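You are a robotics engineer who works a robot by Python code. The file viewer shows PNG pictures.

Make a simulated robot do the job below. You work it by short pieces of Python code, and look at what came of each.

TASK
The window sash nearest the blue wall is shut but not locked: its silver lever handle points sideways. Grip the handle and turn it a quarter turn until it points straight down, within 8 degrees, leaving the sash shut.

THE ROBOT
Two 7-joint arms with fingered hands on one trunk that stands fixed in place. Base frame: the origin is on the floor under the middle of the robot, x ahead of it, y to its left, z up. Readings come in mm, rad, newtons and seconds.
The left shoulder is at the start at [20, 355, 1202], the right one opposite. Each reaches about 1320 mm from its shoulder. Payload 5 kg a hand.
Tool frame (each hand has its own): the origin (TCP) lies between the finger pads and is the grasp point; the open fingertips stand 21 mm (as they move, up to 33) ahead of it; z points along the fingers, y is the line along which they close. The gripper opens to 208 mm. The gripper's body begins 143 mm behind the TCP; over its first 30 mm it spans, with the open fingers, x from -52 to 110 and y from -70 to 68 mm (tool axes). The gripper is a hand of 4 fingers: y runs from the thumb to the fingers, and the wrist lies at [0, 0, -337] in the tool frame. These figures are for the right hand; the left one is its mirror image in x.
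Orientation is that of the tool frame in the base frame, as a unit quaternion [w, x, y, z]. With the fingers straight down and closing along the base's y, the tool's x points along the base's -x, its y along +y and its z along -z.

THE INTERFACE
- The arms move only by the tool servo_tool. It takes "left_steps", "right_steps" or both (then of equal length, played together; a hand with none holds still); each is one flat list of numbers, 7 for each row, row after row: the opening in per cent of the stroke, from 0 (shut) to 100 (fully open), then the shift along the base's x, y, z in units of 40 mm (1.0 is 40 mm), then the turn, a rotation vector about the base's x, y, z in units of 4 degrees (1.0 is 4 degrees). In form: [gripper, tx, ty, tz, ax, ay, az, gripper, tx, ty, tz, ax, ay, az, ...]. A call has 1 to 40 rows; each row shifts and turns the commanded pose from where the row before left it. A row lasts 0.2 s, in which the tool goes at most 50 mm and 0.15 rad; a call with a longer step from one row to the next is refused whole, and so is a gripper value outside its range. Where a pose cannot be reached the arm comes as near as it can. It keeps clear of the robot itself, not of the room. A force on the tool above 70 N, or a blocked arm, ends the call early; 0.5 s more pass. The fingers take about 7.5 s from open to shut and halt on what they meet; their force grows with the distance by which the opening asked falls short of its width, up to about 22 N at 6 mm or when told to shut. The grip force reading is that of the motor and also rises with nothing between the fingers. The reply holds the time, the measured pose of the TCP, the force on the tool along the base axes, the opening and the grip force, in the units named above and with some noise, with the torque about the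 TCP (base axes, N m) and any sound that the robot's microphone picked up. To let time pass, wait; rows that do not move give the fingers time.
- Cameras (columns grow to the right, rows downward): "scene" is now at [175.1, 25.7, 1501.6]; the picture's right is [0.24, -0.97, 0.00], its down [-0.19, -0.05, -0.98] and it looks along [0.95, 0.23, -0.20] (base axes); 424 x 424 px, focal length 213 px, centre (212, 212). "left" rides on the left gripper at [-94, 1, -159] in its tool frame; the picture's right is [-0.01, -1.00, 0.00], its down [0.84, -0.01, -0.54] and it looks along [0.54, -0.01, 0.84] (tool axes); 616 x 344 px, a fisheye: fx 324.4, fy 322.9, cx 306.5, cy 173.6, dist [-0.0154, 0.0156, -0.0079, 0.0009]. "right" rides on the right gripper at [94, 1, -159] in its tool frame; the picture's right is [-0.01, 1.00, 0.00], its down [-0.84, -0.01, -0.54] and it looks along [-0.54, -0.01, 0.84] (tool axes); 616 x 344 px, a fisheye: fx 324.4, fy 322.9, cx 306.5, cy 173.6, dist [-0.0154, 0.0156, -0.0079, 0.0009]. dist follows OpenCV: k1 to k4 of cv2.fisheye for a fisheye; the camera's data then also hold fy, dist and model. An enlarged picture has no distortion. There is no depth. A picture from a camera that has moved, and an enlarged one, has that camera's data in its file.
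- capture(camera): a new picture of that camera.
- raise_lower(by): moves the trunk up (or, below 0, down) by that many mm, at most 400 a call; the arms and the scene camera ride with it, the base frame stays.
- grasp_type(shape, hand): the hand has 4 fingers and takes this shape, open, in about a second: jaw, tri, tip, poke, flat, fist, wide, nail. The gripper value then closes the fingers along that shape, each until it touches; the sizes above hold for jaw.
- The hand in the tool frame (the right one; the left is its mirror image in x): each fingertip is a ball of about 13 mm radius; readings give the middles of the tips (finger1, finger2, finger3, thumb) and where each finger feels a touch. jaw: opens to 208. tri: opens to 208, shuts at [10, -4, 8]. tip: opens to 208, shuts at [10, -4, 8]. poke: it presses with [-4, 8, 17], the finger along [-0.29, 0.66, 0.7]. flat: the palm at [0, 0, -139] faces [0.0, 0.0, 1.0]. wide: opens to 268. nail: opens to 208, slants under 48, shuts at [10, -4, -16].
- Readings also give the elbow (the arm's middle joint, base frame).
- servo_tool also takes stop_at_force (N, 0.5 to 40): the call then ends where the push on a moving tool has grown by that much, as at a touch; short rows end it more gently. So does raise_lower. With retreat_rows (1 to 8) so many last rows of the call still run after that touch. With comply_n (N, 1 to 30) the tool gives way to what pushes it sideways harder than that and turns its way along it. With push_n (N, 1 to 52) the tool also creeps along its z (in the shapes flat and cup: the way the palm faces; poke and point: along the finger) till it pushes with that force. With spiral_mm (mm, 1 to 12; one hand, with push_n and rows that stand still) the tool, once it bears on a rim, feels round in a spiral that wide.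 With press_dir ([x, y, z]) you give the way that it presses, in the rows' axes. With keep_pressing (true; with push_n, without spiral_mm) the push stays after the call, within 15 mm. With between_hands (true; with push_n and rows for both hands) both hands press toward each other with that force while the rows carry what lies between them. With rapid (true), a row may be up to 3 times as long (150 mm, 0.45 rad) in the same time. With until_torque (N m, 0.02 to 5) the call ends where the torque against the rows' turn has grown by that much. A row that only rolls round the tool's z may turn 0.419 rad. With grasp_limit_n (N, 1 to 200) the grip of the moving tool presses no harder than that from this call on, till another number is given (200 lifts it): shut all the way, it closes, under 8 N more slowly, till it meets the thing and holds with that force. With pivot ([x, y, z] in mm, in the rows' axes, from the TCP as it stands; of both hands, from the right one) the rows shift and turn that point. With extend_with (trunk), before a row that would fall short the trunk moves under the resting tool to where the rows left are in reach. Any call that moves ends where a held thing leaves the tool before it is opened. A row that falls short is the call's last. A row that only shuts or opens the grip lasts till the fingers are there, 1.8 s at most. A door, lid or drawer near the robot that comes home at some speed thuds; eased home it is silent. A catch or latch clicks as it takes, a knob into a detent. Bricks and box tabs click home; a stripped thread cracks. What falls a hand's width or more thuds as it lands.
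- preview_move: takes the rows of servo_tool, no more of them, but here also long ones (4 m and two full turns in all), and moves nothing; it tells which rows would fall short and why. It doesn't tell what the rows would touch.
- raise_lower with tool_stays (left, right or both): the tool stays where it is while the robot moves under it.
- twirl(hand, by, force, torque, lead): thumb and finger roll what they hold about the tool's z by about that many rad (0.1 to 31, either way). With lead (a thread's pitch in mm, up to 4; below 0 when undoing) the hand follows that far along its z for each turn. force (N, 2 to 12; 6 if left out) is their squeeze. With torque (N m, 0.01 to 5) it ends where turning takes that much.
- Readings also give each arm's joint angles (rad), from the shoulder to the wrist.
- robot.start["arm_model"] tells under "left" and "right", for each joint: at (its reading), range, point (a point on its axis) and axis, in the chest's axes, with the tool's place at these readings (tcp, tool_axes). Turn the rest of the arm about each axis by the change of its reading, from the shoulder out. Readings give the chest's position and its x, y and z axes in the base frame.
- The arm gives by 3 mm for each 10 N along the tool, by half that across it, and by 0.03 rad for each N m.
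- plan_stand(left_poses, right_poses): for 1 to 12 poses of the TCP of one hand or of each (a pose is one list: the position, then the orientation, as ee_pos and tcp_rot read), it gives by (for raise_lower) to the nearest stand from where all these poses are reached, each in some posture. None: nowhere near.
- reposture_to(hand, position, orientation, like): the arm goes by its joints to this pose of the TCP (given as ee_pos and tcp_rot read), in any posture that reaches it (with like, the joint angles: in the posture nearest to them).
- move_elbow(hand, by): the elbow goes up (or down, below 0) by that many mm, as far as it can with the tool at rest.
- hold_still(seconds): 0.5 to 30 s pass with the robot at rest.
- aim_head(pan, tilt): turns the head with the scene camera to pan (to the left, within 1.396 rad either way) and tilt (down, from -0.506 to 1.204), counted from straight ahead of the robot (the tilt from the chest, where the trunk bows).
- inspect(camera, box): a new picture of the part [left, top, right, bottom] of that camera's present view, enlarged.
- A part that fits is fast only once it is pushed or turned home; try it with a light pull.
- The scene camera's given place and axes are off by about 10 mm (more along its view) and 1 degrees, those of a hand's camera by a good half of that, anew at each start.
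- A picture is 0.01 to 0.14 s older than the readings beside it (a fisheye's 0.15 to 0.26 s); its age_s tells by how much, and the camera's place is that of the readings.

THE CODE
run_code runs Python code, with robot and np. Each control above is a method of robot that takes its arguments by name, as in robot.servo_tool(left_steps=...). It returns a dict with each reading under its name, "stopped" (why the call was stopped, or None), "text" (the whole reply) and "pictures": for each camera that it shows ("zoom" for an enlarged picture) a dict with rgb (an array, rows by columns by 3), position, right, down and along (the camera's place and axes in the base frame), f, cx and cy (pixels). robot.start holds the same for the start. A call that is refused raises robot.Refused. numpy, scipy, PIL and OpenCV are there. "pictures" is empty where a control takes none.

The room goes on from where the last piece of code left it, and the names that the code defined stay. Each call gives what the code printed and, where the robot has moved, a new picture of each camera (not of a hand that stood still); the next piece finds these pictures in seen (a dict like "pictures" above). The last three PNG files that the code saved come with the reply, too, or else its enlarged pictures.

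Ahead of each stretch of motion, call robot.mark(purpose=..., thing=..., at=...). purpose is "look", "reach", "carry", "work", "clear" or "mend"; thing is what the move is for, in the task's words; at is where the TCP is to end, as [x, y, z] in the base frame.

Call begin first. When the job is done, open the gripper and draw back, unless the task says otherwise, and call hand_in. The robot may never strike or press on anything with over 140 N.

Request:
begin()

```text
The code runs in /workdir/runs/start0.
time_s: 0.0
left_ee_pos: [419.6, 204.7, 1554.4]
left_tcp_rot: [0.0, -0.066, 0.998, 0.0]
left_ft_force: [-0.9, -0.1, -0.4]
left_torque: [-0.04, 0.0, -0.05]
left_finger_gap: 207.7
left_grip_force: 0.0
left_shape: jaw
left_fingertips: [[-29.2, 117.4, 8.9], [28.6, 118.4, 7.9], [29.3, -116.6, 7.9], [-29.1, -117.1, 8.1]]
left_joint angles: [2.876, 0.407, -2.002, 1.351, -0.457, 2.011, -0.506]
left_elbow: [160.0, 525.8, 1662.5]
right_ee_pos: [548.2, -157.9, 1507.4]
right_tcp_rot: [0.0, -0.065, 0.998, 0.0]
right_ft_force: [0.7, 0.4, 1.0]
right_torque: [-0.01, -0.01, 0.0]
right_finger_gap: 208.0
right_grip_force: 0.1
right_shape: jaw
right_fingertips: [[28.9, 116.2, 9.0], [-28.9, 115.6, 8.8], [-29.0, -115.8, 9.2], [29.5, -116.8, 8.1]]
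right_joint angles: [2.59, 0.318, -1.819, 1.182, -0.688, 2.011, 2.388]
right_elbow: [286.8, -479.9, 1619.6]
trunk travel left (down, up): [-580.0, 41.0]
chest position: [0.5, 0.4, 1202.0]
chest axes: [[1.0, 0.0, -0.0006], [0.0, 1.0, 0.0], [0.0006, 0.0, 1.0]]
head pan, tilt: [0.241, 0.201]
at 0 s; pictures: scene, right, left
```

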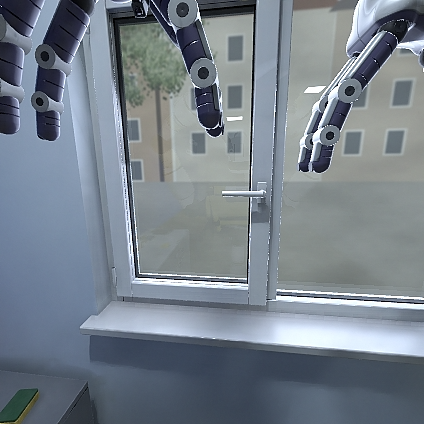

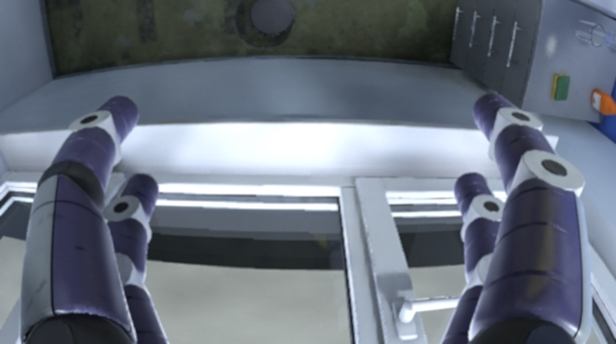

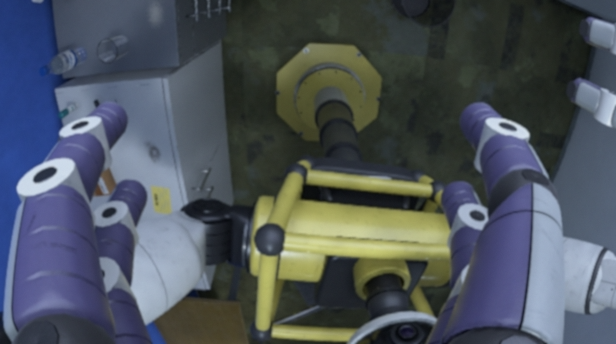

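```python
s=robot.start
print(s.keys())
for k,p in s['pictures'].items():
    print(k,{a:(b if a!='rgb' else b.shape) for a,b in p.items()})
print(s['arm_model'])
from PIL import Image
z=robot.inspect(camera='scene',box=[205,160,285,240])
z1=z['pictures']['zoom']
print({a:(b if a!='rgb' else b.shape) for a,b in z1.items()})
Image.fromarray(z1['rgb']).save('z1.png')
z=robot.inspect(camera='right',box=[370,260,490,344])
z2=z['pictures']['zoom']
print({a:(b if a!='rgb' else b.shape) for a,b in z2.items()})
Image.fromarray(z2['rgb']).save('z2.png')
z=robot.inspect(camera='scene',box=[0,0,424,424])
z3=z['pictures']['zoom']
print({a:(b if a!='rgb' else b.shape) for a,b in z3.items()})
Image.fromarray(z3['rgb']).save('z3.png')
```

```text
dict_keys(['stopped', 'text', 'time_s', 'left_ee_pos', 'left_tcp_rot', 'left_ft_force', 'left_torque', 'left_finger_gap', 'left_grip_force', 'left_shape', 'left_fingertips', 'left_joint angles', 'left_elbow', 'right_ee_pos', 'right_tcp_rot', 'right_ft_force', 'right_torque', 'right_finger_gap', 'right_grip_force', 'right_shape', 'right_fingertips', 'right_joint angles', 'right_elbow', 'trunk travel left (down, up)', 'chest position', 'chest axes', 'head pan, tilt', 'pictures', 'arm_model'])
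scene {'position': array([ 175.1,   25.7, 1501.6]), 'right': array([ 0.2386, -0.9711,  0.    ]), 'down': array([-0.194 , -0.0477, -0.9798]), 'along': array([ 0.9515,  0.2338, -0.1998]), 'f': 212.8, 'cx': 212.0, 'cy': 212.0, 'age_s': 0.026, 'rgb': (424, 424, 3)}
right {'position': array([ 454.2, -170.4, 1666.6]), 'right': array([-0.116 ,  0.9932,  0.0016]), 'down': array([0.8368, 0.0968, 0.539 ]), 'along': array([ 0.5351,  0.0639, -0.8423]), 'f': 324.4, 'cx': 306.5, 'cy': 173.6, 'fy': 322.9, 'dist': array([-0.0154,  0.0156, -0.0079,  0.0009]), 'model': 'fisheye', 'age_s': 0.186, 'rgb': (344, 616, 3)}
left {'position': array([ 513.5,  218.7, 1713.6]), 'right': array([ 0.1457, -0.9893,  0.0017]), 'down': array([-0.8343, -0.122 ,  0.5376]), 'along': array([-0.5317, -0.0797, -0.8432]), 'f': 324.4, 'cx': 306.5, 'cy': 173.6, 'fy': 322.9, 'dist': array([-0.0154,  0.0156, -0.0079,  0.0009]), 'model': 'fisheye', 'age_s': 0.247, 'rgb': (344, 616, 3)}
{'left': {'at': [2.87543, 0.40719, -2.00119, 1.35019, -0.4564, 2.00992, -0.50562], 'range': [[-1.15192, 2.96706], [-0.40143, 2.56563], [-2.56563, 2.56563], [0.03491, 2.51327], [-2.86234, 2.86234], [-2.00713, 2.00713], [-3.00197, 3.00197]], 'point': [[20.0, 268.6, 0.0], [20.0, 355.3, 0.0], [57.0, 415.9, 135.4], [161.6, 526.1, 460.3], [247.3, 437.8, 554.6], [419.4, 205.0, 690.7], [419.4, 205.0, 635.7]], 'axis': [[0.0, -1.0, 0.0], [-0.9648, 0.0, 0.263], [-0.2415, -0.396, -0.8859], [0.8334, 0.3831, -0.3984], [-0.538, 0.7276, -0.4257], [0.8039, 0.5947, 0.0005], [-0.0007, 0.0002, 1.0]], 'slides': [False, False, False, False, False, False, False], 'tcp': [419.6, 205.0, 353.6], 'tool_axes': [[-0.9914, -0.1309, -0.0007], [-0.1309, 0.9914, -0.0003], [0.0007, -0.0002, -1.0]]}, 'right': {'at': [2.58937, 0.31695, -1.81828, 1.18246, -0.68696, 2.00992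, 2.38674], 'range': [[-1.15192, 2.96706], [-0.40143, 2.56563], [-2.56563, 2.56563], [0.03491, 2.51327], [-2.86234, 2.86234], [-2.00713, 2.00713], [-3.00197, 3.00197]], 'point': [[20.0, -268.6, 0.0], [20.0, -355.3, 0.0], [96.3, -403.0, 123.7], [287.7, -479.9, 417.0], [379.3, -393.0, 507.1], [548.4, -158.0, 643.1], [548.4, -158.0, 588.1]], 'axis': [[0.0, -1.0, 0.0], [0.8513, 0.0, -0.5247], [0.4985, -0.3117, 0.8089], [-0.7853, 0.2328, 0.5737], [0.5285, 0.7346, 0.4254], [-0.8117, 0.5841, -0.0003], [0.0004, 0.0001, -1.0]], 'slides': [False, False, False, False, False, False, False], 'tcp': [548.5, -158.0, 306.0], 'tool_axes': [[-0.9914, -0.1307, -0.0004], [-0.1307, 0.9914, 0.0], [0.0004, 0.0001, -1.0]]}}
{'position': array([ 175.1,   25.7, 1501.6]), 'right': array([ 0.2386, -0.9711,  0.    ]), 'down': array([-0.194 , -0.0477, -0.9798]), 'along': array([ 0.9515,  0.2338, -0.1998]), 'f': 1127.8, 'cx': 37.1, 'cy': 275.6, 'age_s': 0.026, 'rgb': (424, 424, 3)}
{'position': array([ 454.2, -170.4, 1666.6]), 'right': array([-0.116 ,  0.9932,  0.0016]), 'down': array([0.8368, 0.0968, 0.539 ]), 'along': array([ 0.5351,  0.0639, -0.8423]), 'f': 1193.8, 'cx': -243.4, 'cy': -259.1, 'age_s': 0.186, 'rgb': (616, 616, 3)}
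{'position': array([ 175.1,   25.7, 1501.6]), 'right': array([ 0.2386, -0.9711,  0.    ]), 'down': array([-0.194 , -0.0477, -0.9798]), 'along': array([ 0.9515,  0.2338, -0.1998]), 'f': 212.8, 'cx': 212.0, 'cy': 212.0, 'age_s': 0.026, 'rgb': (424, 424, 3)}
at 0 s; pictures: z1.png, z2.png, z3.png
```

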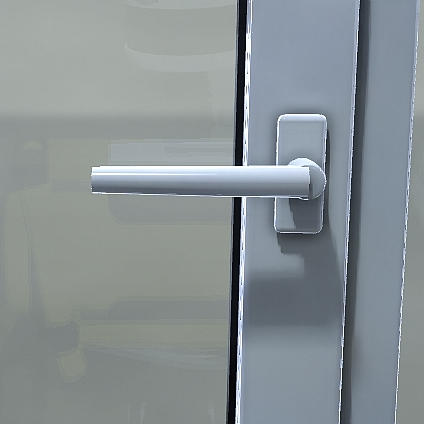

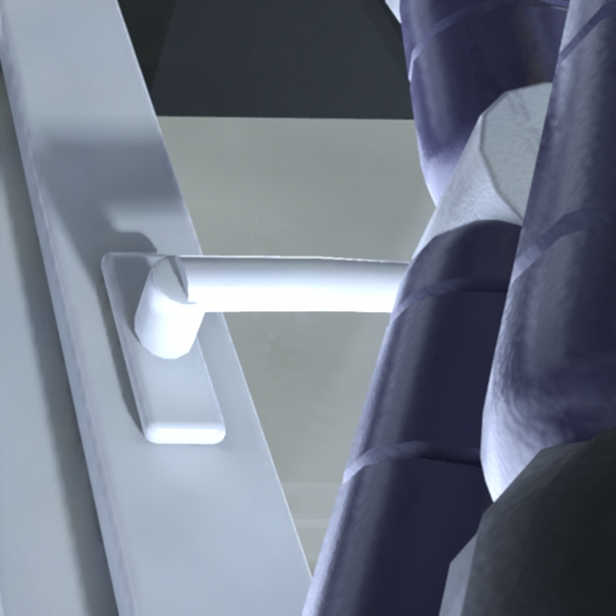

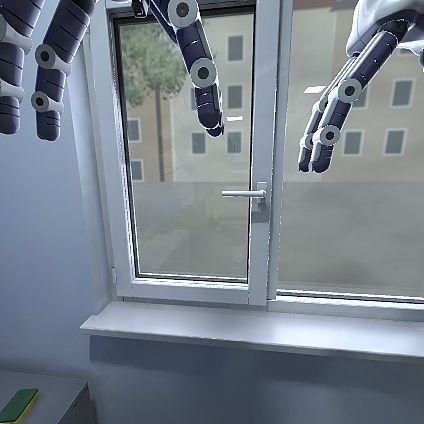

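```python
import cv2
def ray(p,u,v):
    if p.get('model')=='fisheye':
        K=np.array([[p['f'],0,p['cx']],[0,p['fy'],p['cy']],[0,0,1]])
        x,y=cv2.fisheye.undistortPoints(np.array([[[u,v]]],float),K,np.array(p['dist']))[0,0]
    else:
        x=(u-p['cx'])/p['f'];y=(v-p['cy'])/p.get('fy',p['f'])
    d=p['right']*x+p['down']*y+p['along']
    return np.array(p['position'],float),d/np.linalg.norm(d)
def tri(*rs):
    A=np.zeros((3,3));b=np.zeros(3)
    for o,d in rs:
        M=np.eye(3)-np.outer(d,d);A+=M;b+=M@o
    X=np.linalg.solve(A,b)
    return X,[round(float(np.linalg.norm(np.cross(X-o,d))),1) for o,d in rs]
def proj(p,X):
    d=np.array(X,float)-p['position']
    c=np.array([d@p['right'],d@p['down'],d@p['along']])
    if p.get('model')=='fisheye':
        K=np.array([[p['f'],0,p['cx']],[0,p['fy'],p['cy']],[0,0,1]])
        return cv2.fisheye.projectPoints(c.reshape(1,1,3),np.zeros(3),np.zeros(3),K,np.array(p['dist']))[0][0,0]
    return np.array([p['cx']+p['f']*c[0]/c[2],p['cy']+p['f']*c[1]/c[2]])
np.set_printoptions(precision=3,suppress=True)
for n,a,b in [('plate top -y',(326,116),(146,425)),('plate top +y',(278,116),(223,425)),('plate bottom -y',(322,232),(103,256)),('lever root front',(309,181),(183,272))]:
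    print(n,tri(ray(z1,*a),ray(z2,*b)))
def up(p,name,k=2):
    Image.fromarray(p['rgb']).resize((p['rgb'].shape[1]*k,p['rgb'].shape[0]*k),Image.LANCZOS).save(name)
za=robot.inspect(camera='scene',box=[200,250,330,380])['pictures']['zoom'];up(za,'a.png')
zb=robot.inspect(camera='right',box=[290,110,450,270])['pictures']['zoom'];up(zb,'b.png',1)
zc=robot.inspect(camera='scene',box=[60,230,200,370])['pictures']['zoom'];up(zc,'c.png')
```

```text
plate top -y (array([ 849.644,   14.645, 1456.489]), [7.9, 7.9])
plate top +y (array([ 848.297,   41.585, 1455.842]), [8.2, 8.2])
plate bottom -y (array([ 851.095,   14.916, 1390.396]), [5.8, 5.8])
lever root front (array([ 809.092,   23.275, 1424.528]), [6.4, 6.4])
at 0 s; pictures: a.png, b.png, c.png
```

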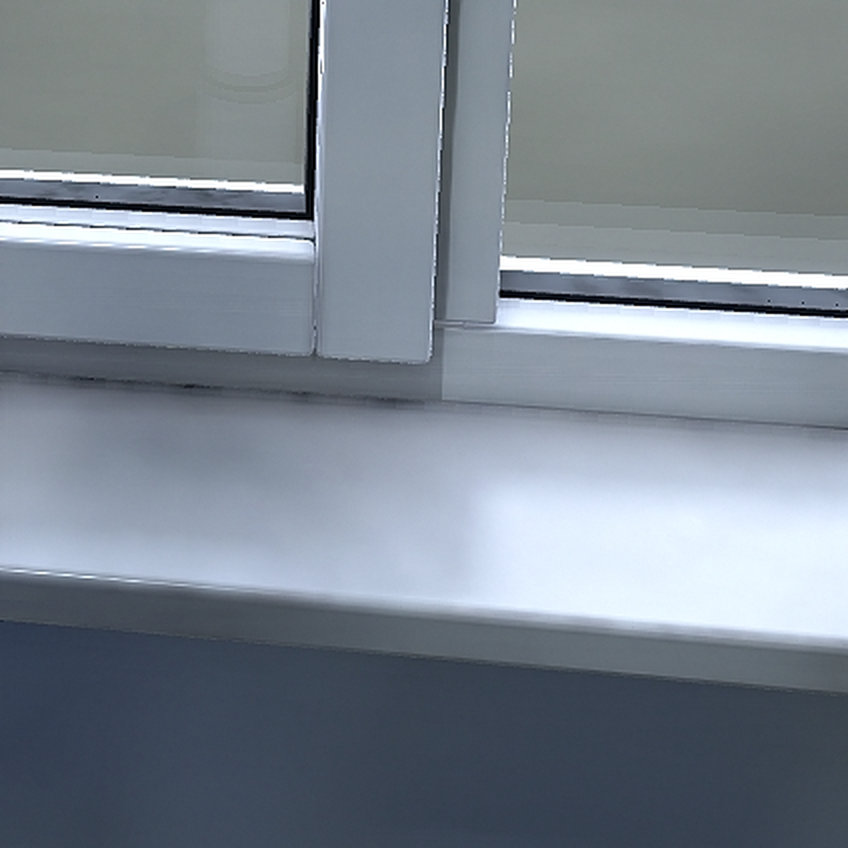

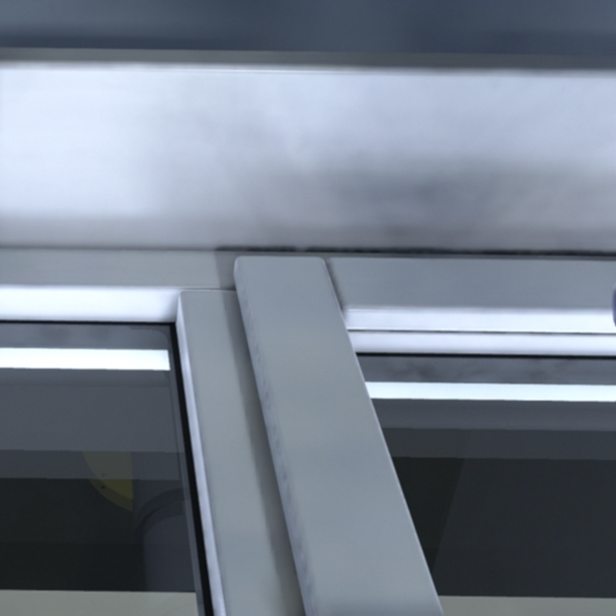

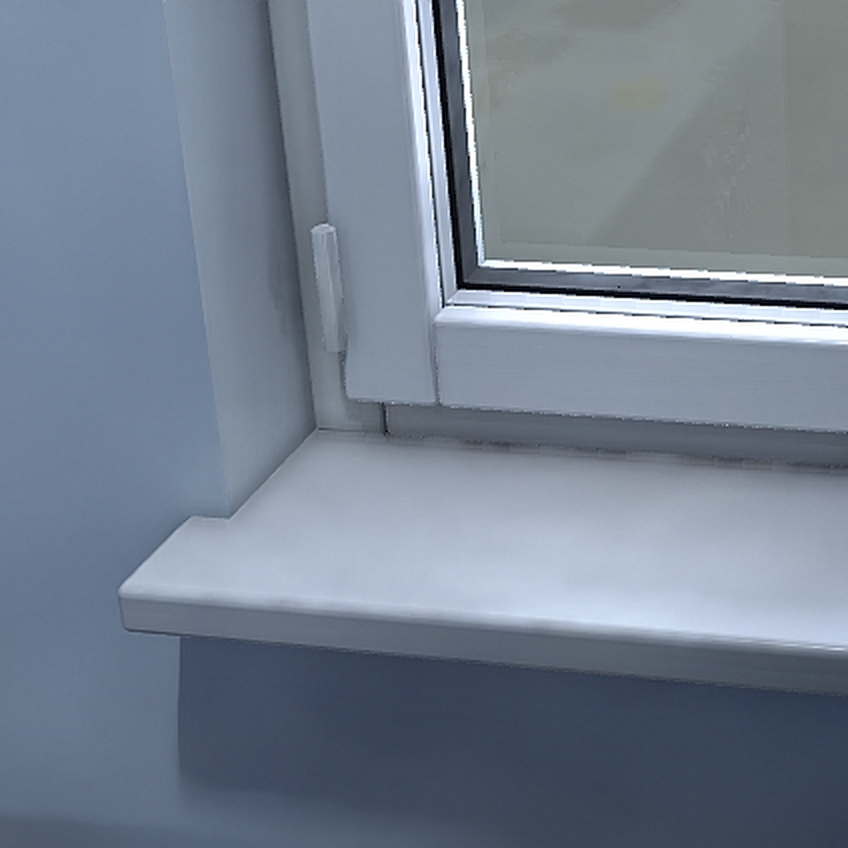

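```python
def onplane(r,n,c):
    o,d=r;n=np.array(n,float);return o+d*((c-o@n)/(d@n))
print(tri(ray(za,430/2,361/2),ray(zb,238,257)),tri(ray(za,318/2,356/2),ray(zb,322,257)),tri(ray(za,313/2,240/2),ray(zb,349,329)))
# sash bottom edge
a=onplane(ray(za,430/2,361/2),[0,0,1],1030);b=onplane(ray(zc,349/2,401/2),[0,0,1],1030);print(a,b,np.degrees(np.arctan2(-(b-a)[0],(b-a)[1])))
a=onplane(ray(za,840/2,691/2),[0,0,1],980);b=onplane(ray(zc,125/2,629/2),[0,0,1],980);print(a,b,np.degrees(np.arctan2(-(b-a)[0],(b-a)[1])))
R0=s['pictures']['right']
a=onplane(ray(zb,0,48),[0,0,1],980);b=onplane(ray(zb,615,56),[0,0,1],980);print(a,b,np.degrees(np.arctan2(-(b-a)[0],(b-a)[1])))
a=onplane(ray(R0,54,78),[0,0,1],0);b=onplane(ray(R0,450,63),[0,0,1],0);print(a,b,np.degrees(np.arctan2(-(b-a)[0],(b-a)[1])))
up(R0,'a.png');up(s['pictures']['left'],'b.png')
```

```text
(array([ 852.76 ,   -1.047, 1039.488]), [2.8, 2.8]) (array([ 849.432,   56.719, 1034.732]), [3.2, 3.2]) (array([ 862.001,   63.637, 1095.866]), [1.6, 1.6])
[ 869.427    0.789 1030.   ] [ 792.296  543.934 1030.   ] 8.08240157425556
[ 750.361 -174.743  980.   ] [650.261 578.221 980.   ] 7.572569375549243
[ 746.181 -174.697  980.   ] [705.33 225.71 980.  ] 5.8253623737533
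[  967.147 -1755.086     0.   ] [700.725 656.59    0.   ] 6.303989318978501
at 0 s; pictures: a.png, b.png
```

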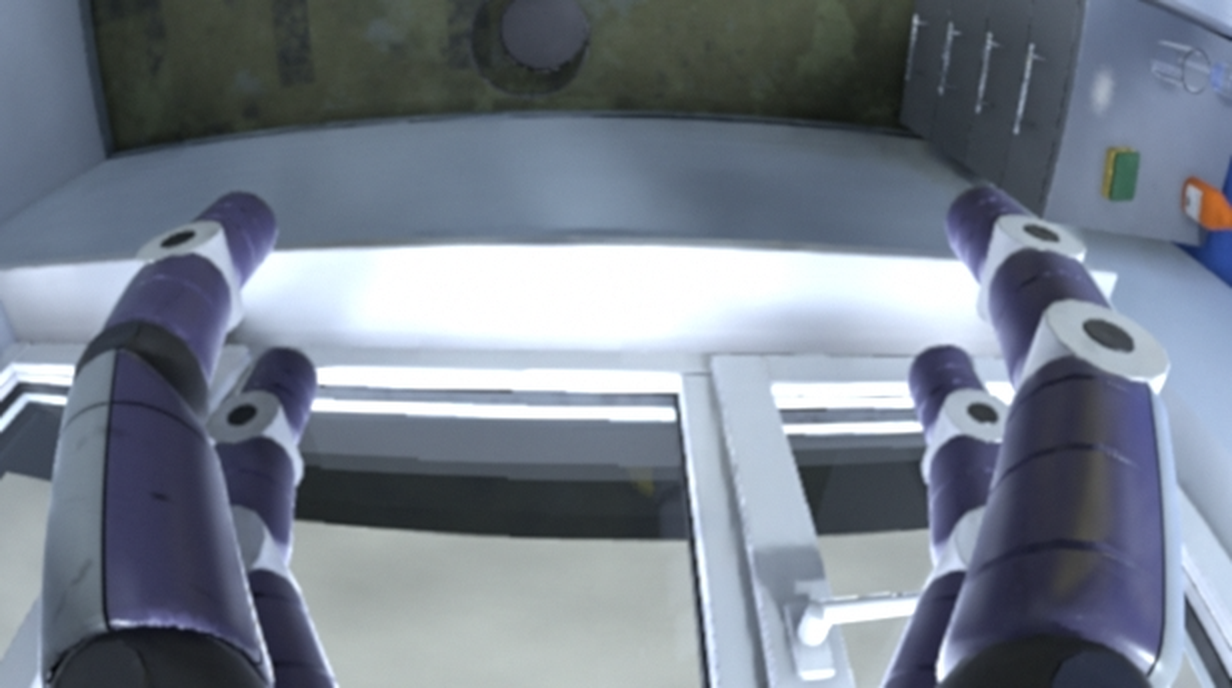

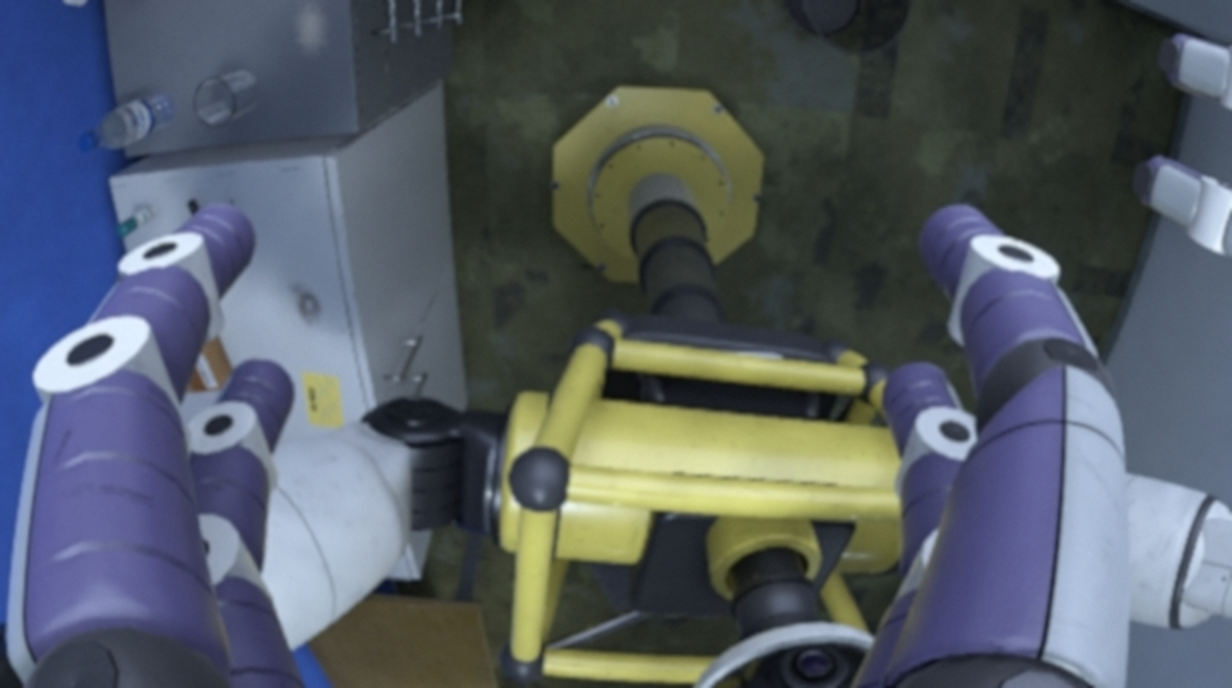

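```python
from scipy.spatial.transform import Rotation as Rot, Slerp
yaw=np.radians(7.0)
n=np.array([np.cos(yaw),np.sin(yaw),0]);l=np.array([-np.sin(yaw),np.cos(yaw),0]);U=np.array([0,0,1.])
root=np.array([809.1,23.3,1424.5])
for nm,uv in [('tip',(92,180)),('root',(309,181)),('top',(200,165.5)),('bot',(200,196))]:
    print(nm,onplane(ray(z1,*uv),n,root@n+5))
plate=np.array([849.5,28.2,1423.4])
print('lever front from plate',(plate-root)@n)
def q2R(q): return Rot.from_quat([q[1],q[2],q[3],q[0]])
def R2q(R): q=R.as_quat();return [q[3],q[0],q[1],q[2]]
Rg=Rot.from_matrix(np.c_[l,U,n])
hub=plate-n*34
G=hub+l*72
def rows_from(poses,grips):
    out=[]
    for (p0,R0_),(p1,R1),g in zip(poses[:-1],poses[1:],grips):
        out+= [float(g)]+list((p1-p0)/40)+list(np.degrees((R1*R0_.inv()).as_rotvec())/4)
    return [float(x) for x in out]
p0=np.array(s['left_ee_pos']);Rs=q2R(s['left_tcp_rot'])
pre=G-n*85
N=28
sl=Slerp([0,1],Rot.concatenate([Rs,Rg]))
ts=np.linspace(0,1,N+1);ss=ts*ts*(3-2*ts)
poses=[(p0+(pre-p0)*t,sl(t)) for t in ss]
for p,R in poses[::3]:
    print(p.round(),'wrist',(p+R.apply([0,0,-337])).round(),'cam',(p+R.apply([-94,0,-159])).round(),'thumb',(p+R.apply([0,-100,8])).round())
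rows=rows_from(poses,[32]*N)
print(robot.preview_move(left_steps=rows)['text'])
allp=[poses[0],poses[10],poses[18],poses[-1],(G,Rg)]+[(hub+Rot.from_rotvec(-n*a).apply(G-hub),Rot.from_rotvec(-n*a)*Rg) for a in np.radians([15,30,45,60,75,90,100])]
allp.append((allp[-1][0]-n*100,allp[-1][1]))
r=robot.preview_move(left_steps=rows_from(allp,[32]*20));print(r)
```

```text
tip [ 798.941  147.067 1427.25 ]
root [ 813.562   27.991 1428.361]
top [ 806.27    87.373 1436.185]
bot [ 806.33    86.888 1419.104]
lever front from plate 40.69602430899461
[ 420.  205. 1554.] wrist [ 420.  205. 1891.] cam [ 513.  217. 1713.] thumb [ 433.  106. 1546.]
[ 429.  201. 1550.] wrist [ 418.  187. 1887.] cam [ 517.  203. 1713.] thumb [ 439.  102. 1538.]
[ 455.  191. 1539.] wrist [ 410.  140. 1869.] cam [ 527.  165. 1707.] thumb [ 456.   93. 1516.]
[ 493.  176. 1522.] wrist [ 395.   82. 1831.] cam [ 536.  112. 1691.] thumb [ 484.   84. 1483.]
[ 539.  158. 1503.] wrist [ 375.   29. 1768.] cam [ 541.   57. 1658.] thumb [ 521.   79. 1444.]
[ 587.  139. 1482.] wrist [ 357.   -2. 1684.] cam [ 543.   11. 1608.] thumb [ 568.   78. 1404.]
[ 634.  120. 1462.] wrist [ 351.   -7. 1593.] cam [ 548.  -17. 1549.] thumb [ 619.   81. 1371.]
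[ 675.  104. 1444.] wrist [ 360.    8. 1512.] cam [ 556.  -29. 1492.] thumb [ 669.   84. 1346.]
[ 706.   92. 1431.] wrist [ 376.   29. 1454.] cam [ 568.  -30. 1448.] thumb [ 708.   86. 1331.]
[ 721.   86. 1424.] wrist [ 387.   43. 1425.] cam [ 576.  -28. 1425.] thumb [ 729.   86. 1324.]
every row is in reach
left fingertips at the last pose, as now bent (base frame): [[734.0, 58.0, 1541.0], [727.0, 115.0, 1541.0], [727.0, 115.0, 1307.0], [734.0, 58.0, 1307.0]]
{'stopped': None, 'text': 'every row is in reach\nleft fingertips at the last pose, as now bent (base frame): [[712.0, 120.0, 1361.0], [713.0, 110.0, 1304.0], [741.0, -119.0, 1345.0], [740.0, -109.0, 1402.0]]', 'every row is in reach': '', 'left fingertips at the last pose, as now bent (base frame)': [[712.0, 120.0, 1361.0], [713.0, 110.0, 1304.0], [741.0, -119.0, 1345.0], [740.0, -109.0, 1402.0]], 'pictures': {}}
at 0 s; pictures: scene
```

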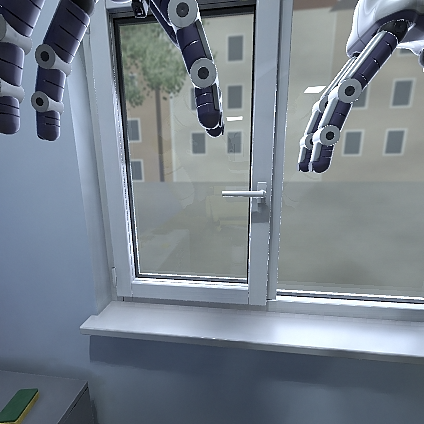

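```python
M=s['arm_model']['left'];chest=np.array(s['chest position'])
def fk(q):
    R=Rot.identity();t=np.zeros(3);pts=[];ax=[]
    for i in range(7):
        p=R.apply(M['point'][i])+t;a=R.apply(M['axis'][i]);a/=np.linalg.norm(a);pts.append(p+chest);ax.append(a)
        D=Rot.from_rotvec(a*(q[i]-M['at'][i]));t=D.apply(t-p)+p;R=D*R
    return R.apply(M['tcp'])+t+chest,R*Rot.from_matrix(np.array(M['tool_axes']).T),np.array(pts),np.array(ax)
lo,hi=np.array(M['range']).T
def ik(q,p,R):
    q=np.array(q)
    for _ in range(30):
        P,Rr,pts,ax=fk(q);e=np.r_[(p-P)/400,(R*Rr.inv()).as_rotvec()]
        if np.linalg.norm(e)<1e-4:break
        J=np.r_[np.cross(ax,P-pts).T/400,ax.T]
        q=np.clip(q+np.linalg.pinv(J)@e,lo,hi)
    return q
pr=np.array(s['right_ee_pos']);Rr=q2R(s['right_tcp_rot'])
rp=np.array([pr+Rr.apply([x,117-(117-60)*t,8-150*t]) for x in(-29,29) for t in np.linspace(0,1,8)])
def lpts(p,R,g=60):
    P=[[x,sg*(g+(60-g)*t),8-150*t] for x in(-29,29) for sg in(-1,1) for t in np.linspace(0,1,6)]+[[-94,y,-159] for y in(-15,0,15)]+[[x,y,z] for x in(-43,43) for y in (-55,55) for z in(-160,-220)]
    return p+R.apply(P)
def sm(t): t=np.clip(t,0,1);return t*t*(3-2*t)
pre=G-n*70
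def path(Rg,c,N=28):
    sl=Slerp([0,1],Rot.concatenate([Rs,Rg]));out=[]
    for t in np.linspace(0,1,N+1):
        u=sm(t);out.append(((1-u)**2*p0+2*u*(1-u)*c+u*u*pre,sl(sm(t/0.88))))
    return out
RgB=Rot.from_matrix(np.c_[-l,-U,n])
for nm,R_,c in [('A',Rg,np.array([640,250,1410.])),('B',RgB,np.array([600,150,1470.]))]:
    P=path(R_,c);q=np.array(M['at']);print(nm)
    P2=P+[(G,R_)]+[(hub+Rot.from_rotvec(-n*a).apply(G-hub),Rot.from_rotvec(-n*a)*R_) for a in np.radians([10,20,30,45,60,75,90])]
    for i,(p,R) in enumerate(P2):
        q=ik(q,p,R);d=np.linalg.norm(lpts(p,R)[:,None]-rp[None],axis=2).min()
        if i%2==0: print(i,p.round(),q.round(2),'el',fk(q)[2][3].round(),'wr',fk(q)[2][5].round(),round(d))
```

```text
A
0 [ 420.  205. 1554.] [ 2.88  0.41 -2.    1.35 -0.45  2.01 -0.5 ] el [ 162.  527. 1662.] wr [ 420.  205. 1892.] 206
2 [ 426.  206. 1550.] [ 2.87  0.4  -2.    1.36 -0.49  2.   -0.53] el [ 163.  524. 1663.] wr [ 419.  197. 1887.] 204
4 [ 444.  209. 1539.] [ 2.87  0.39 -1.99  1.39 -0.57  1.99 -0.6 ] el [ 166.  518. 1664.] wr [ 417.  178. 1874.] 201
6 [ 470.  212. 1522.] [ 2.86  0.38 -1.98  1.45 -0.69  1.95 -0.7 ] el [ 169.  511. 1666.] wr [ 412.  150. 1849.] 197
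8 [ 502.  214. 1503.] [ 2.86  0.36 -1.97  1.54 -0.84  1.89 -0.8 ] el [ 170.  504. 1667.] wr [ 402.  119. 1811.] 187
10 [ 538.  213. 1484.] [ 2.86  0.35 -1.97  1.66 -1.01  1.8  -0.89] el [ 171.  500. 1669.] wr [ 388.   91. 1760.] 165
12 [ 574.  208. 1465.] [ 2.86  0.34 -1.98  1.79 -1.2   1.7  -0.95] el [ 172.  496. 1669.] wr [ 373.   70. 1698.] 135
14 [ 609.  198. 1449.] [ 2.85  0.33 -2.    1.92 -1.4   1.6  -0.98] el [ 175.  490. 1670.] wr [ 361.   59. 1630.] 108
16 [ 642.  183. 1437.] [ 2.84  0.32 -2.04  2.04 -1.61  1.51 -0.98] el [ 181.  483. 1670.] wr [ 356.   57. 1565.] 79
18 [ 670.  164. 1429.] [ 2.83  0.29 -2.09  2.13 -1.83  1.45 -0.97] el [ 191.  472. 1669.] wr [ 359.   62. 1508.] 70
20 [ 694.  143. 1424.] [ 2.81  0.27 -2.15  2.18 -2.02  1.4  -0.96] el [ 203.  460. 1668.] wr [ 368.   67. 1464.] 65
22 [ 713.  123. 1422.] [ 2.78  0.24 -2.19  2.19 -2.17  1.38 -0.95] el [ 216.  447. 1665.] wr [ 380.   69. 1436.] 68
24 [ 726.  104. 1422.] [ 2.76  0.21 -2.2   2.18 -2.24  1.37 -0.95] el [ 227.  434. 1663.] wr [ 392.   62. 1423.] 71
26 [ 735.   92. 1423.] [ 2.75  0.19 -2.2   2.15 -2.24  1.36 -0.96] el [ 234.  422. 1662.] wr [ 400.   51. 1423.] 69
28 [ 738.   87. 1423.] [ 2.75  0.18 -2.2   2.13 -2.23  1.36 -0.96] el [ 236.  418. 1661.] wr [ 403.   46. 1423.] 69
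30 [ 807.   94. 1411.] [ 2.63  0.2  -2.23  2.03 -2.34  1.33 -0.83] el [ 289.  428. 1631.] wr [ 473.   53. 1411.] 84
32 [ 808.   86. 1387.] [ 2.53  0.22 -2.16  2.03 -2.4   1.42 -0.51] el [ 327.  439. 1602.] wr [ 474.   45. 1387.] 102
34 [ 811.   60. 1361.] [ 2.37  0.23 -2.04  2.01 -2.47  1.54 -0.05] el [ 383.  439. 1553.] wr [ 477.   19. 1361.] 117
36 [ 816.   24. 1351.] [ 2.23  0.21 -1.91  1.95 -2.55  1.64  0.37] el [ 429.  427. 1501.] wr [ 481.  -17. 1351.] 115
B
0 [ 420.  205. 1554.] [ 2.88  0.41 -2.    1.35 -0.45  2.01 -0.5 ] el [ 162.  527. 1662.] wr [ 420.  205. 1892.] 206
2 [ 425.  203. 1552.] [ 2.88  0.42 -2.01  1.37 -0.46  1.97 -0.49] el [ 158.  532. 1661.] wr [ 416.  210. 1889.] 204
4 [ 439.  199. 1545.] [ 2.9   0.45 -2.02  1.42 -0.49  1.87 -0.43] el [ 147.  548. 1658.] wr [ 406.  222. 1880.] 198
6 [ 462.  192. 1535.] [ 2.94  0.5  -2.04  1.51 -0.53  1.72 -0.34] el [ 130.  571. 1652.] wr [ 390.  237. 1861.] 182
8 [ 489.  183. 1522.] [ 2.97  0.56 -2.05  1.63 -0.62  1.53 -0.19] el [ 115.  600. 1641.] wr [ 369.  250. 1830.] 165
10 [ 521.  172. 1508.] [ 2.97  0.63 -2.02  1.78 -0.79  1.34  0.05] el [ 111.  630. 1624.] wr [ 346.  253. 1785.] 151
12 [ 555.  160. 1494.] [ 2.97  0.67 -2.01  1.94 -1.01  1.16  0.36] el [ 109.  647. 1612.] wr [ 326.  244. 1727.] 138
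14 [ 589.  148. 1479.] [ 2.97  0.67 -2.04  2.08 -1.31  1.03  0.75] el [ 110.  644. 1614.] wr [ 315.  222. 1661.] 138
16 [ 623.  135. 1466.] [ 2.97  0.59 -2.1   2.18 -1.65  0.99  1.21] el [ 115.  613. 1633.] wr [ 315.  187. 1594.] 140
18 [ 654.  123. 1454.] [ 2.94  0.47 -2.14  2.24 -1.93  1.05  1.63] el [ 134.  559. 1657.] wr [ 327.  146. 1533.] 130
20 [ 681.  112. 1443.] [ 2.88  0.35 -2.17  2.23 -2.1   1.19  1.93] el [ 168.  502. 1669.] wr [ 347.  106. 1483.] 105
22 [ 704.  102. 1435.] [ 2.82  0.25 -2.18  2.2  -2.18  1.3   2.1 ] el [ 200.  454. 1670.] wr [ 369.   73. 1448.] 83
24 [ 722.   94. 1429.] [ 2.78  0.2  -2.2   2.16 -2.21  1.36  2.18] el [ 221.  426. 1667.] wr [ 387.   54. 1430.] 72
26 [ 733.   89. 1425.] [ 2.76  0.18 -2.2   2.14 -2.23  1.36  2.19] el [ 230.  418. 1664.] wr [ 399.   48. 1425.] 70
28 [ 738.   87. 1423.] [ 2.75  0.18 -2.2   2.13 -2.23  1.35  2.19] el [ 233.  416. 1663.] wr [ 403.   46. 1423.] 70
30 [ 807.   94. 1411.] [ 2.63  0.2  -2.23  2.03 -2.34  1.33  2.32] el [ 287.  426. 1632.] wr [ 473.   53. 1411.] 84
32 [ 808.   86. 1387.] [ 2.53  0.22 -2.17  2.03 -2.39  1.42  2.64] el [ 325.  437. 1604.] wr [ 474.   45. 1387.] 102
34 [ 811.   60. 1361.] [ 2.28  0.27 -1.95  2.01 -2.53  1.61  3.  ] el [ 409.  459. 1518.] wr [ 477.   19. 1361.] 125
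36 [ 816.   24. 1351.] [ 1.77  0.26 -1.45  1.96 -2.86  1.83  3.  ] el [ 512.  452. 1304.] wr [ 480.  -16. 1351.] 115
at 0 s; pictures: none, as the robot has not moved
```

```python
P=path(Rg,np.array([640,250,1400.]),N=30)
rows=rows_from(P,[28]*30)
A=np.array(rows).reshape(-1,7);print(np.linalg.norm(A[:,1:4],axis=1).max()*40,np.radians(np.linalg.norm(A[:,4:],axis=1).max()*4))
pv=robot.preview_move(left_steps=rows)['text'];print(pv)
if pv.startswith('every row is in reach'):
    robot.mark(purpose='reach',thing='silver lever handle',at=[float(x) for x in G])
    r=robot.servo_tool(left_steps=rows);print(r['text'])
    cmd=P[-1]
```

```text
19.413975519600957 0.1192062838584853
every row is in reach
left fingertips at the last pose, as now bent (base frame): [[749.0, 59.0, 1541.0], [742.0, 117.0, 1541.0], [742.0, 117.0, 1307.0], [749.0, 59.0, 1307.0]]
time_s: 6.4
left_ee_pos: [739.1, 88.6, 1423.8]
left_tcp_rot: [0.468, 0.468, 0.531, 0.53]
left_ft_force: [0.9, -1.1, 0.5]
left_torque: [-0.01, 0.0, 0.01]
left_finger_gap: 58.2
left_grip_force: 0.0
left_shape: jaw
left_fingertips: [[-28.8, 41.5, 8.4], [29.1, 42.1, 8.1], [28.9, -41.8, 8.6], [-29.0, -41.6, 7.8]]
left_joint angles: [2.601, 0.272, -2.059, 2.131, -2.302, 1.497, -1.077]
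left_elbow: [289.9, 460.2, 1622.9]
right_ee_pos: [548.2, -157.9, 1507.4]
right_tcp_rot: [0.0, -0.065, 0.998, 0.0]
right_ft_force: [0.1, -0.2, 0.4]
right_torque: [-0.07, 0.03, 0.01]
right_finger_gap: 208.0
right_grip_force: 0.0
right_shape: jaw
right_fingertips: [[28.9, 116.2, 9.0], [-28.9, 115.6, 8.8], [-29.0, -115.8, 9.2], [29.5, -116.8, 8.1]]
right_joint angles: [2.59, 0.318, -1.819, 1.182, -0.688, 2.011, 2.388]
right_elbow: [288.6, -480.1, 1619.0]
left joints allow a turn about the tool's z of: [2.094, -4.712]
trunk travel left (down, up): [-580.0, 41.0]
chest position: [0.6, 0.4, 1201.8]
chest axes: [[1.0, 0.0, -0.0007], [0.0, 1.0, 0.0], [0.0007, 0.0, 1.0]]
head pan, tilt: [0.241, 0.201]
at 6 s; pictures: scene, left
```

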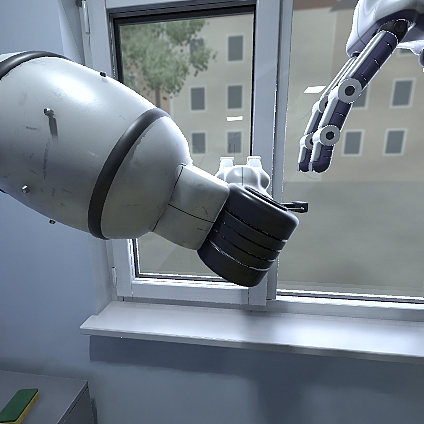

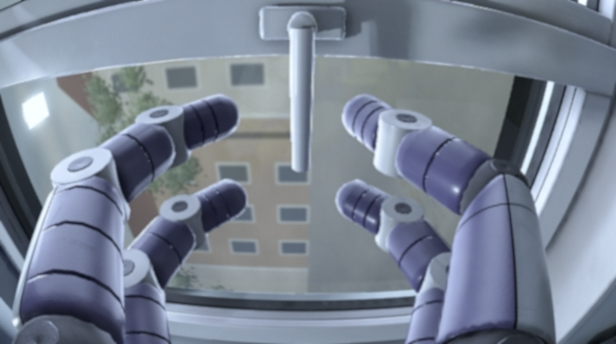

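```python
L1=robot.capture(camera='left')['pictures']['left'];up(L1,'a.png')
zl=robot.inspect(camera='left',box=[210,0,400,190])['pictures']['zoom'];up(zl,'b.png')
zr=robot.inspect(camera='right',box=[370,260,490,344])['pictures']['zoom'];up(zr,'c.png')
for p in(L1,zl,zr):print({a:(b if a!='rgb' else b.shape) for a,b in p.items()})
pl=np.array(r['left_ee_pos']);Rl=q2R(r['left_tcp_rot'])
for t in r['left_fingertips']:print(proj(L1,pl+Rl.apply(t)))
print(proj(zl,plate)*2,proj(zl,hub)*2,proj(zl,hub+l*120)*2)
```

```text
{'position': array([ 591.9,  -25.9, 1427. ]), 'right': array([ 0.001, -0.016, -1.   ]), 'down': array([-0.637,  0.771, -0.013]), 'along': array([ 0.771,  0.637, -0.009]), 'f': 324.4, 'cx': 306.5, 'cy': 173.6, 'fy': 322.9, 'dist': array([-0.015,  0.016, -0.008,  0.001]), 'model': 'fisheye', 'age_s': 0.237, 'rgb': (344, 616, 3)}
{'position': array([ 591.9,  -25.9, 1427. ]), 'right': array([ 0.001, -0.016, -1.   ]), 'down': array([-0.637,  0.771, -0.013]), 'along': array([ 0.771,  0.637, -0.009]), 'f': 912.5, 'cx': 312.9, 'cy': 567.1, 'age_s': 0.237, 'rgb': (616, 616, 3)}
{'position': array([ 454.2, -170.4, 1666.6]), 'right': array([-0.116,  0.993,  0.002]), 'down': array([0.837, 0.097, 0.539]), 'along': array([ 0.535,  0.064, -0.842]), 'f': 1193.8, 'cx': -243.4, 'cy': -259.1, 'age_s': 0.175, 'rgb': (616, 616, 3)}
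[236.411 112.325]
[243.624 195.421]
[371.83 196.23]
[383.435 114.605]
[649.059 177.166] [652.637 206.269] [ 633.261 1115.047]
at 6 s; pictures: a.png, b.png, c.png
```

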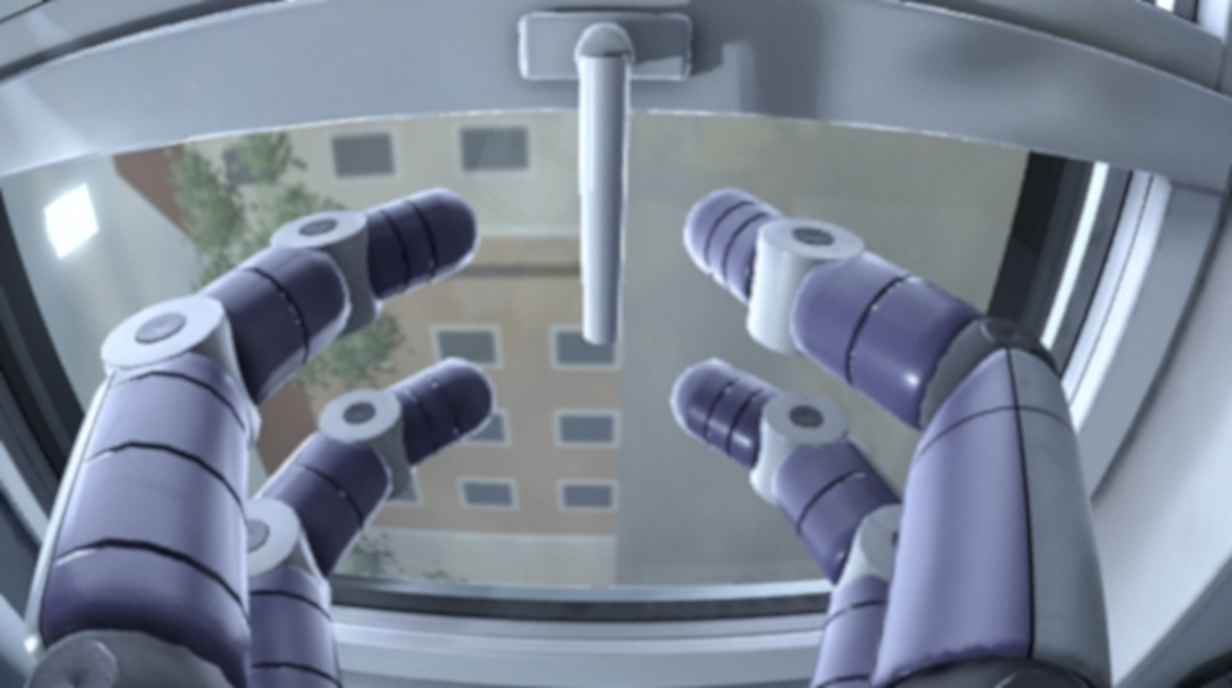

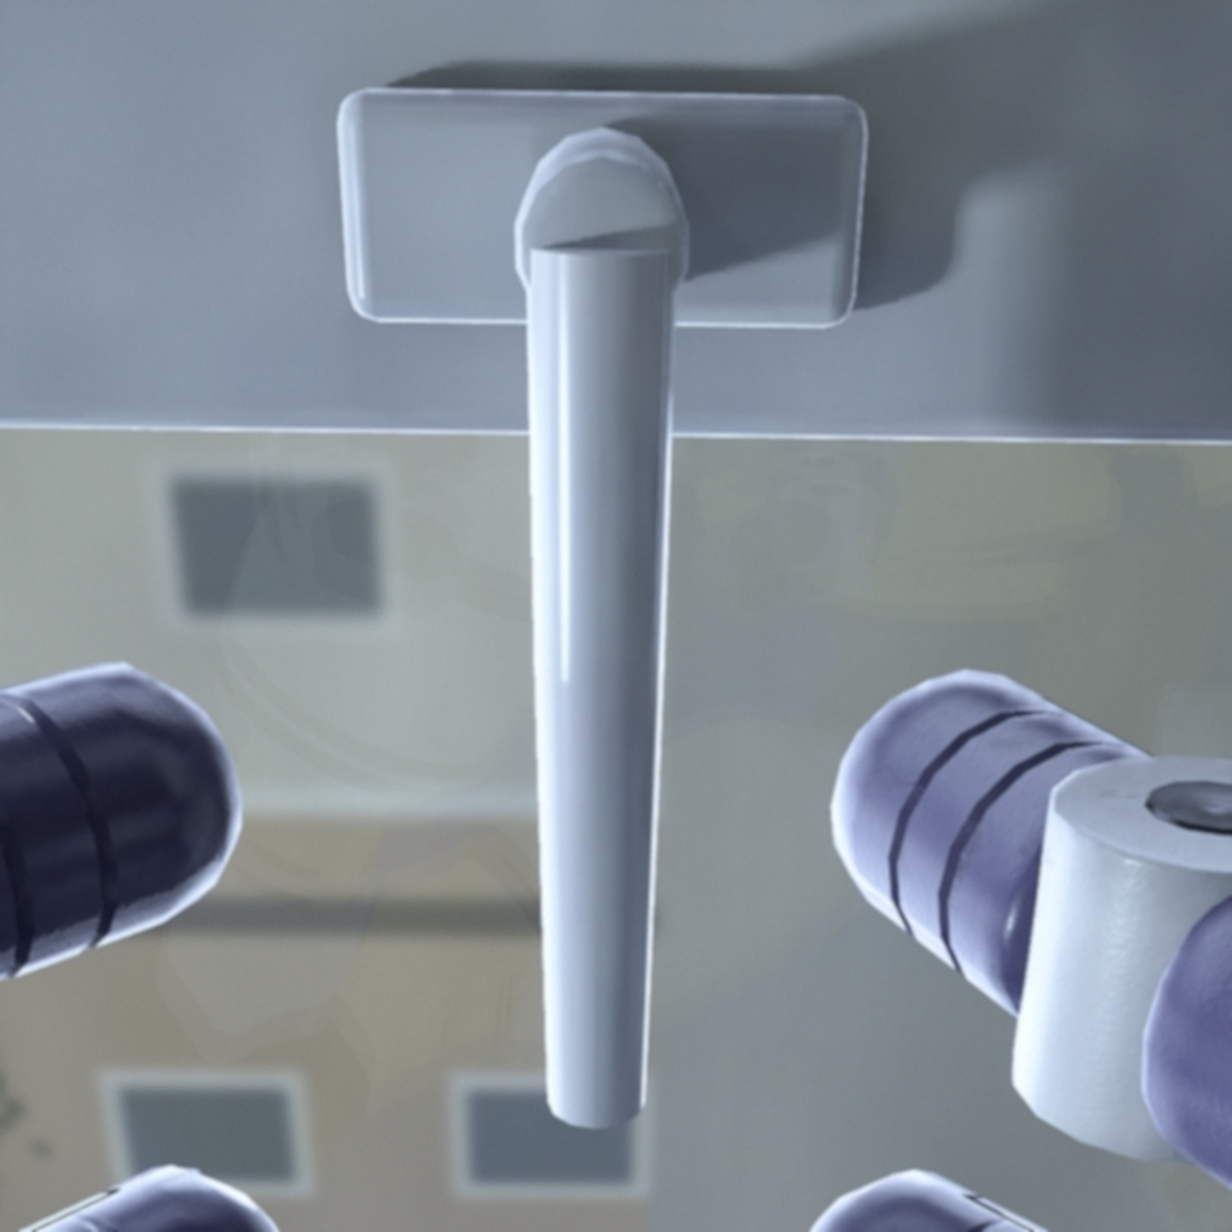

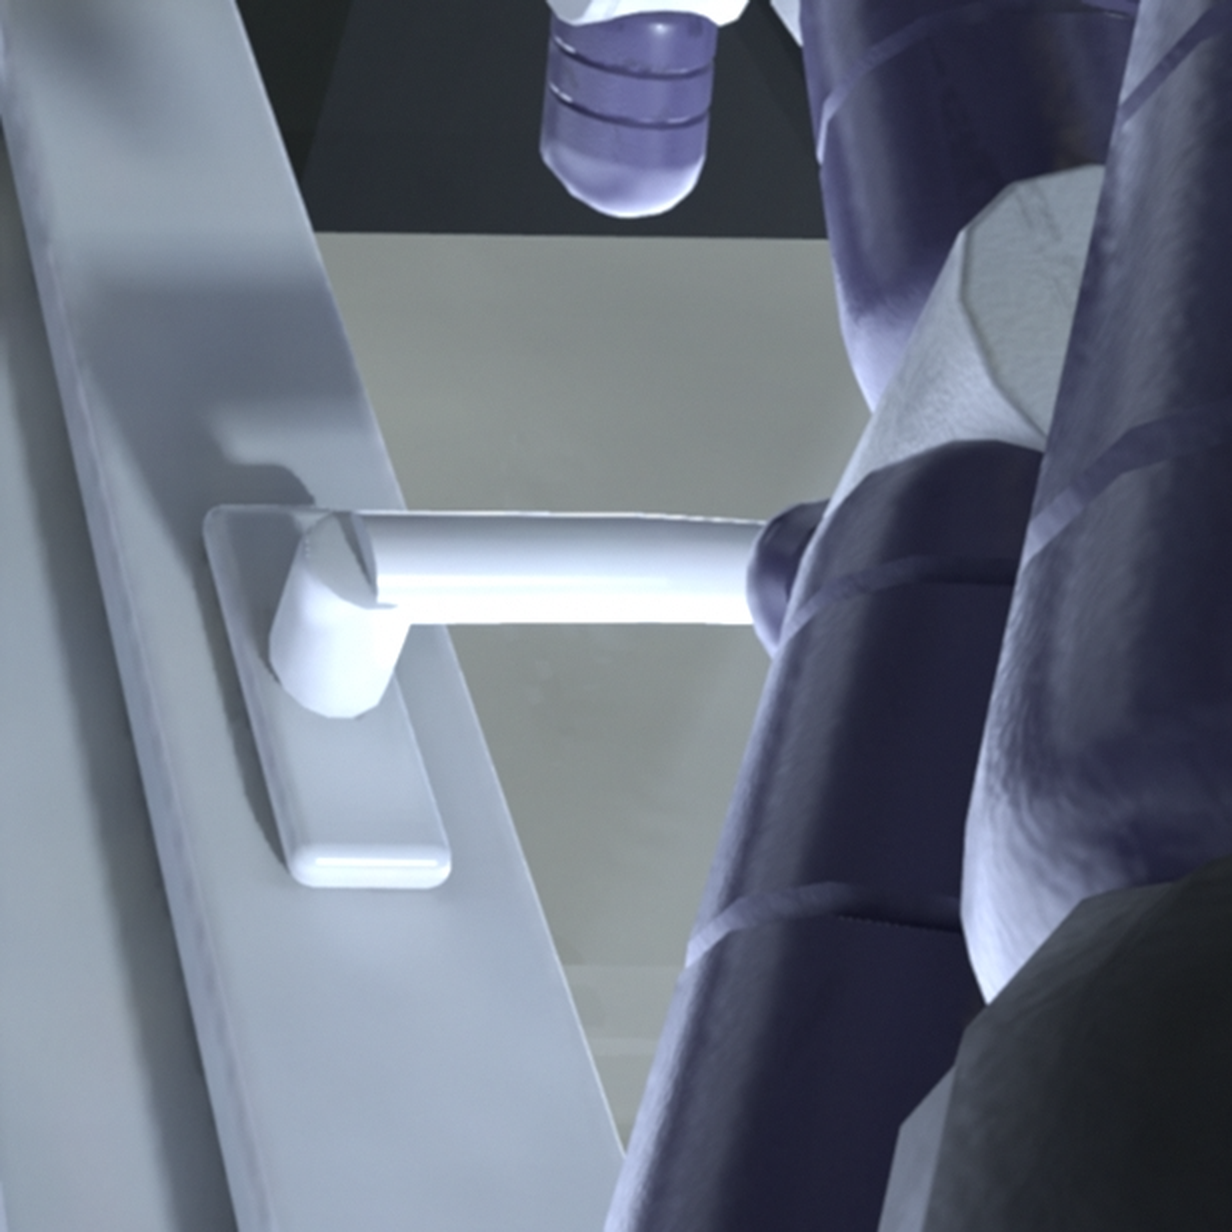

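```python
from PIL import ImageDraw
tipsL=[pl+Rl.apply(t) for t in r['left_fingertips']]
tipsR=[pr+Rr.apply(t) for t in r['right_fingertips']]
tipsL0=[p0+Rs.apply(t) for t in s['left_fingertips']]
def circ(p,C,rad=13):
    d=C-p['position'];D=np.linalg.norm(d);d=d/D
    a=np.cross(d,[0.3,0.5,0.8]);a/=np.linalg.norm(a);b=np.cross(d,a)
    return np.array([proj(p,C+rad*(a*np.cos(t)+b*np.sin(t))) for t in np.linspace(0,2*np.pi,40)])
def over(p,name,Cs,k=2,lines=[]):
    im=Image.fromarray(p['rgb']).resize((p['rgb'].shape[1]*k,p['rgb'].shape[0]*k),Image.LANCZOS);d=ImageDraw.Draw(im)
    for C in Cs: d.line([tuple(x) for x in circ(p,C)*k],fill=(255,0,0))
    for Ln in lines: d.line([tuple(proj(p,X)*k) for X in Ln],fill=(0,255,0))
    im.save(name)
zl2=robot.inspect(camera='left',box=[180,50,400,270])['pictures']['zoom']
R1=robot.capture(camera='right')['pictures']['right']
over(zl2,'a.png',tipsL);over(R1,'b.png',tipsL+tipsR,k=3);over(z3,'c.png',tipsL0+tipsR,k=3)
```

```text
at 6 s; pictures: a.png, b.png, c.png
```

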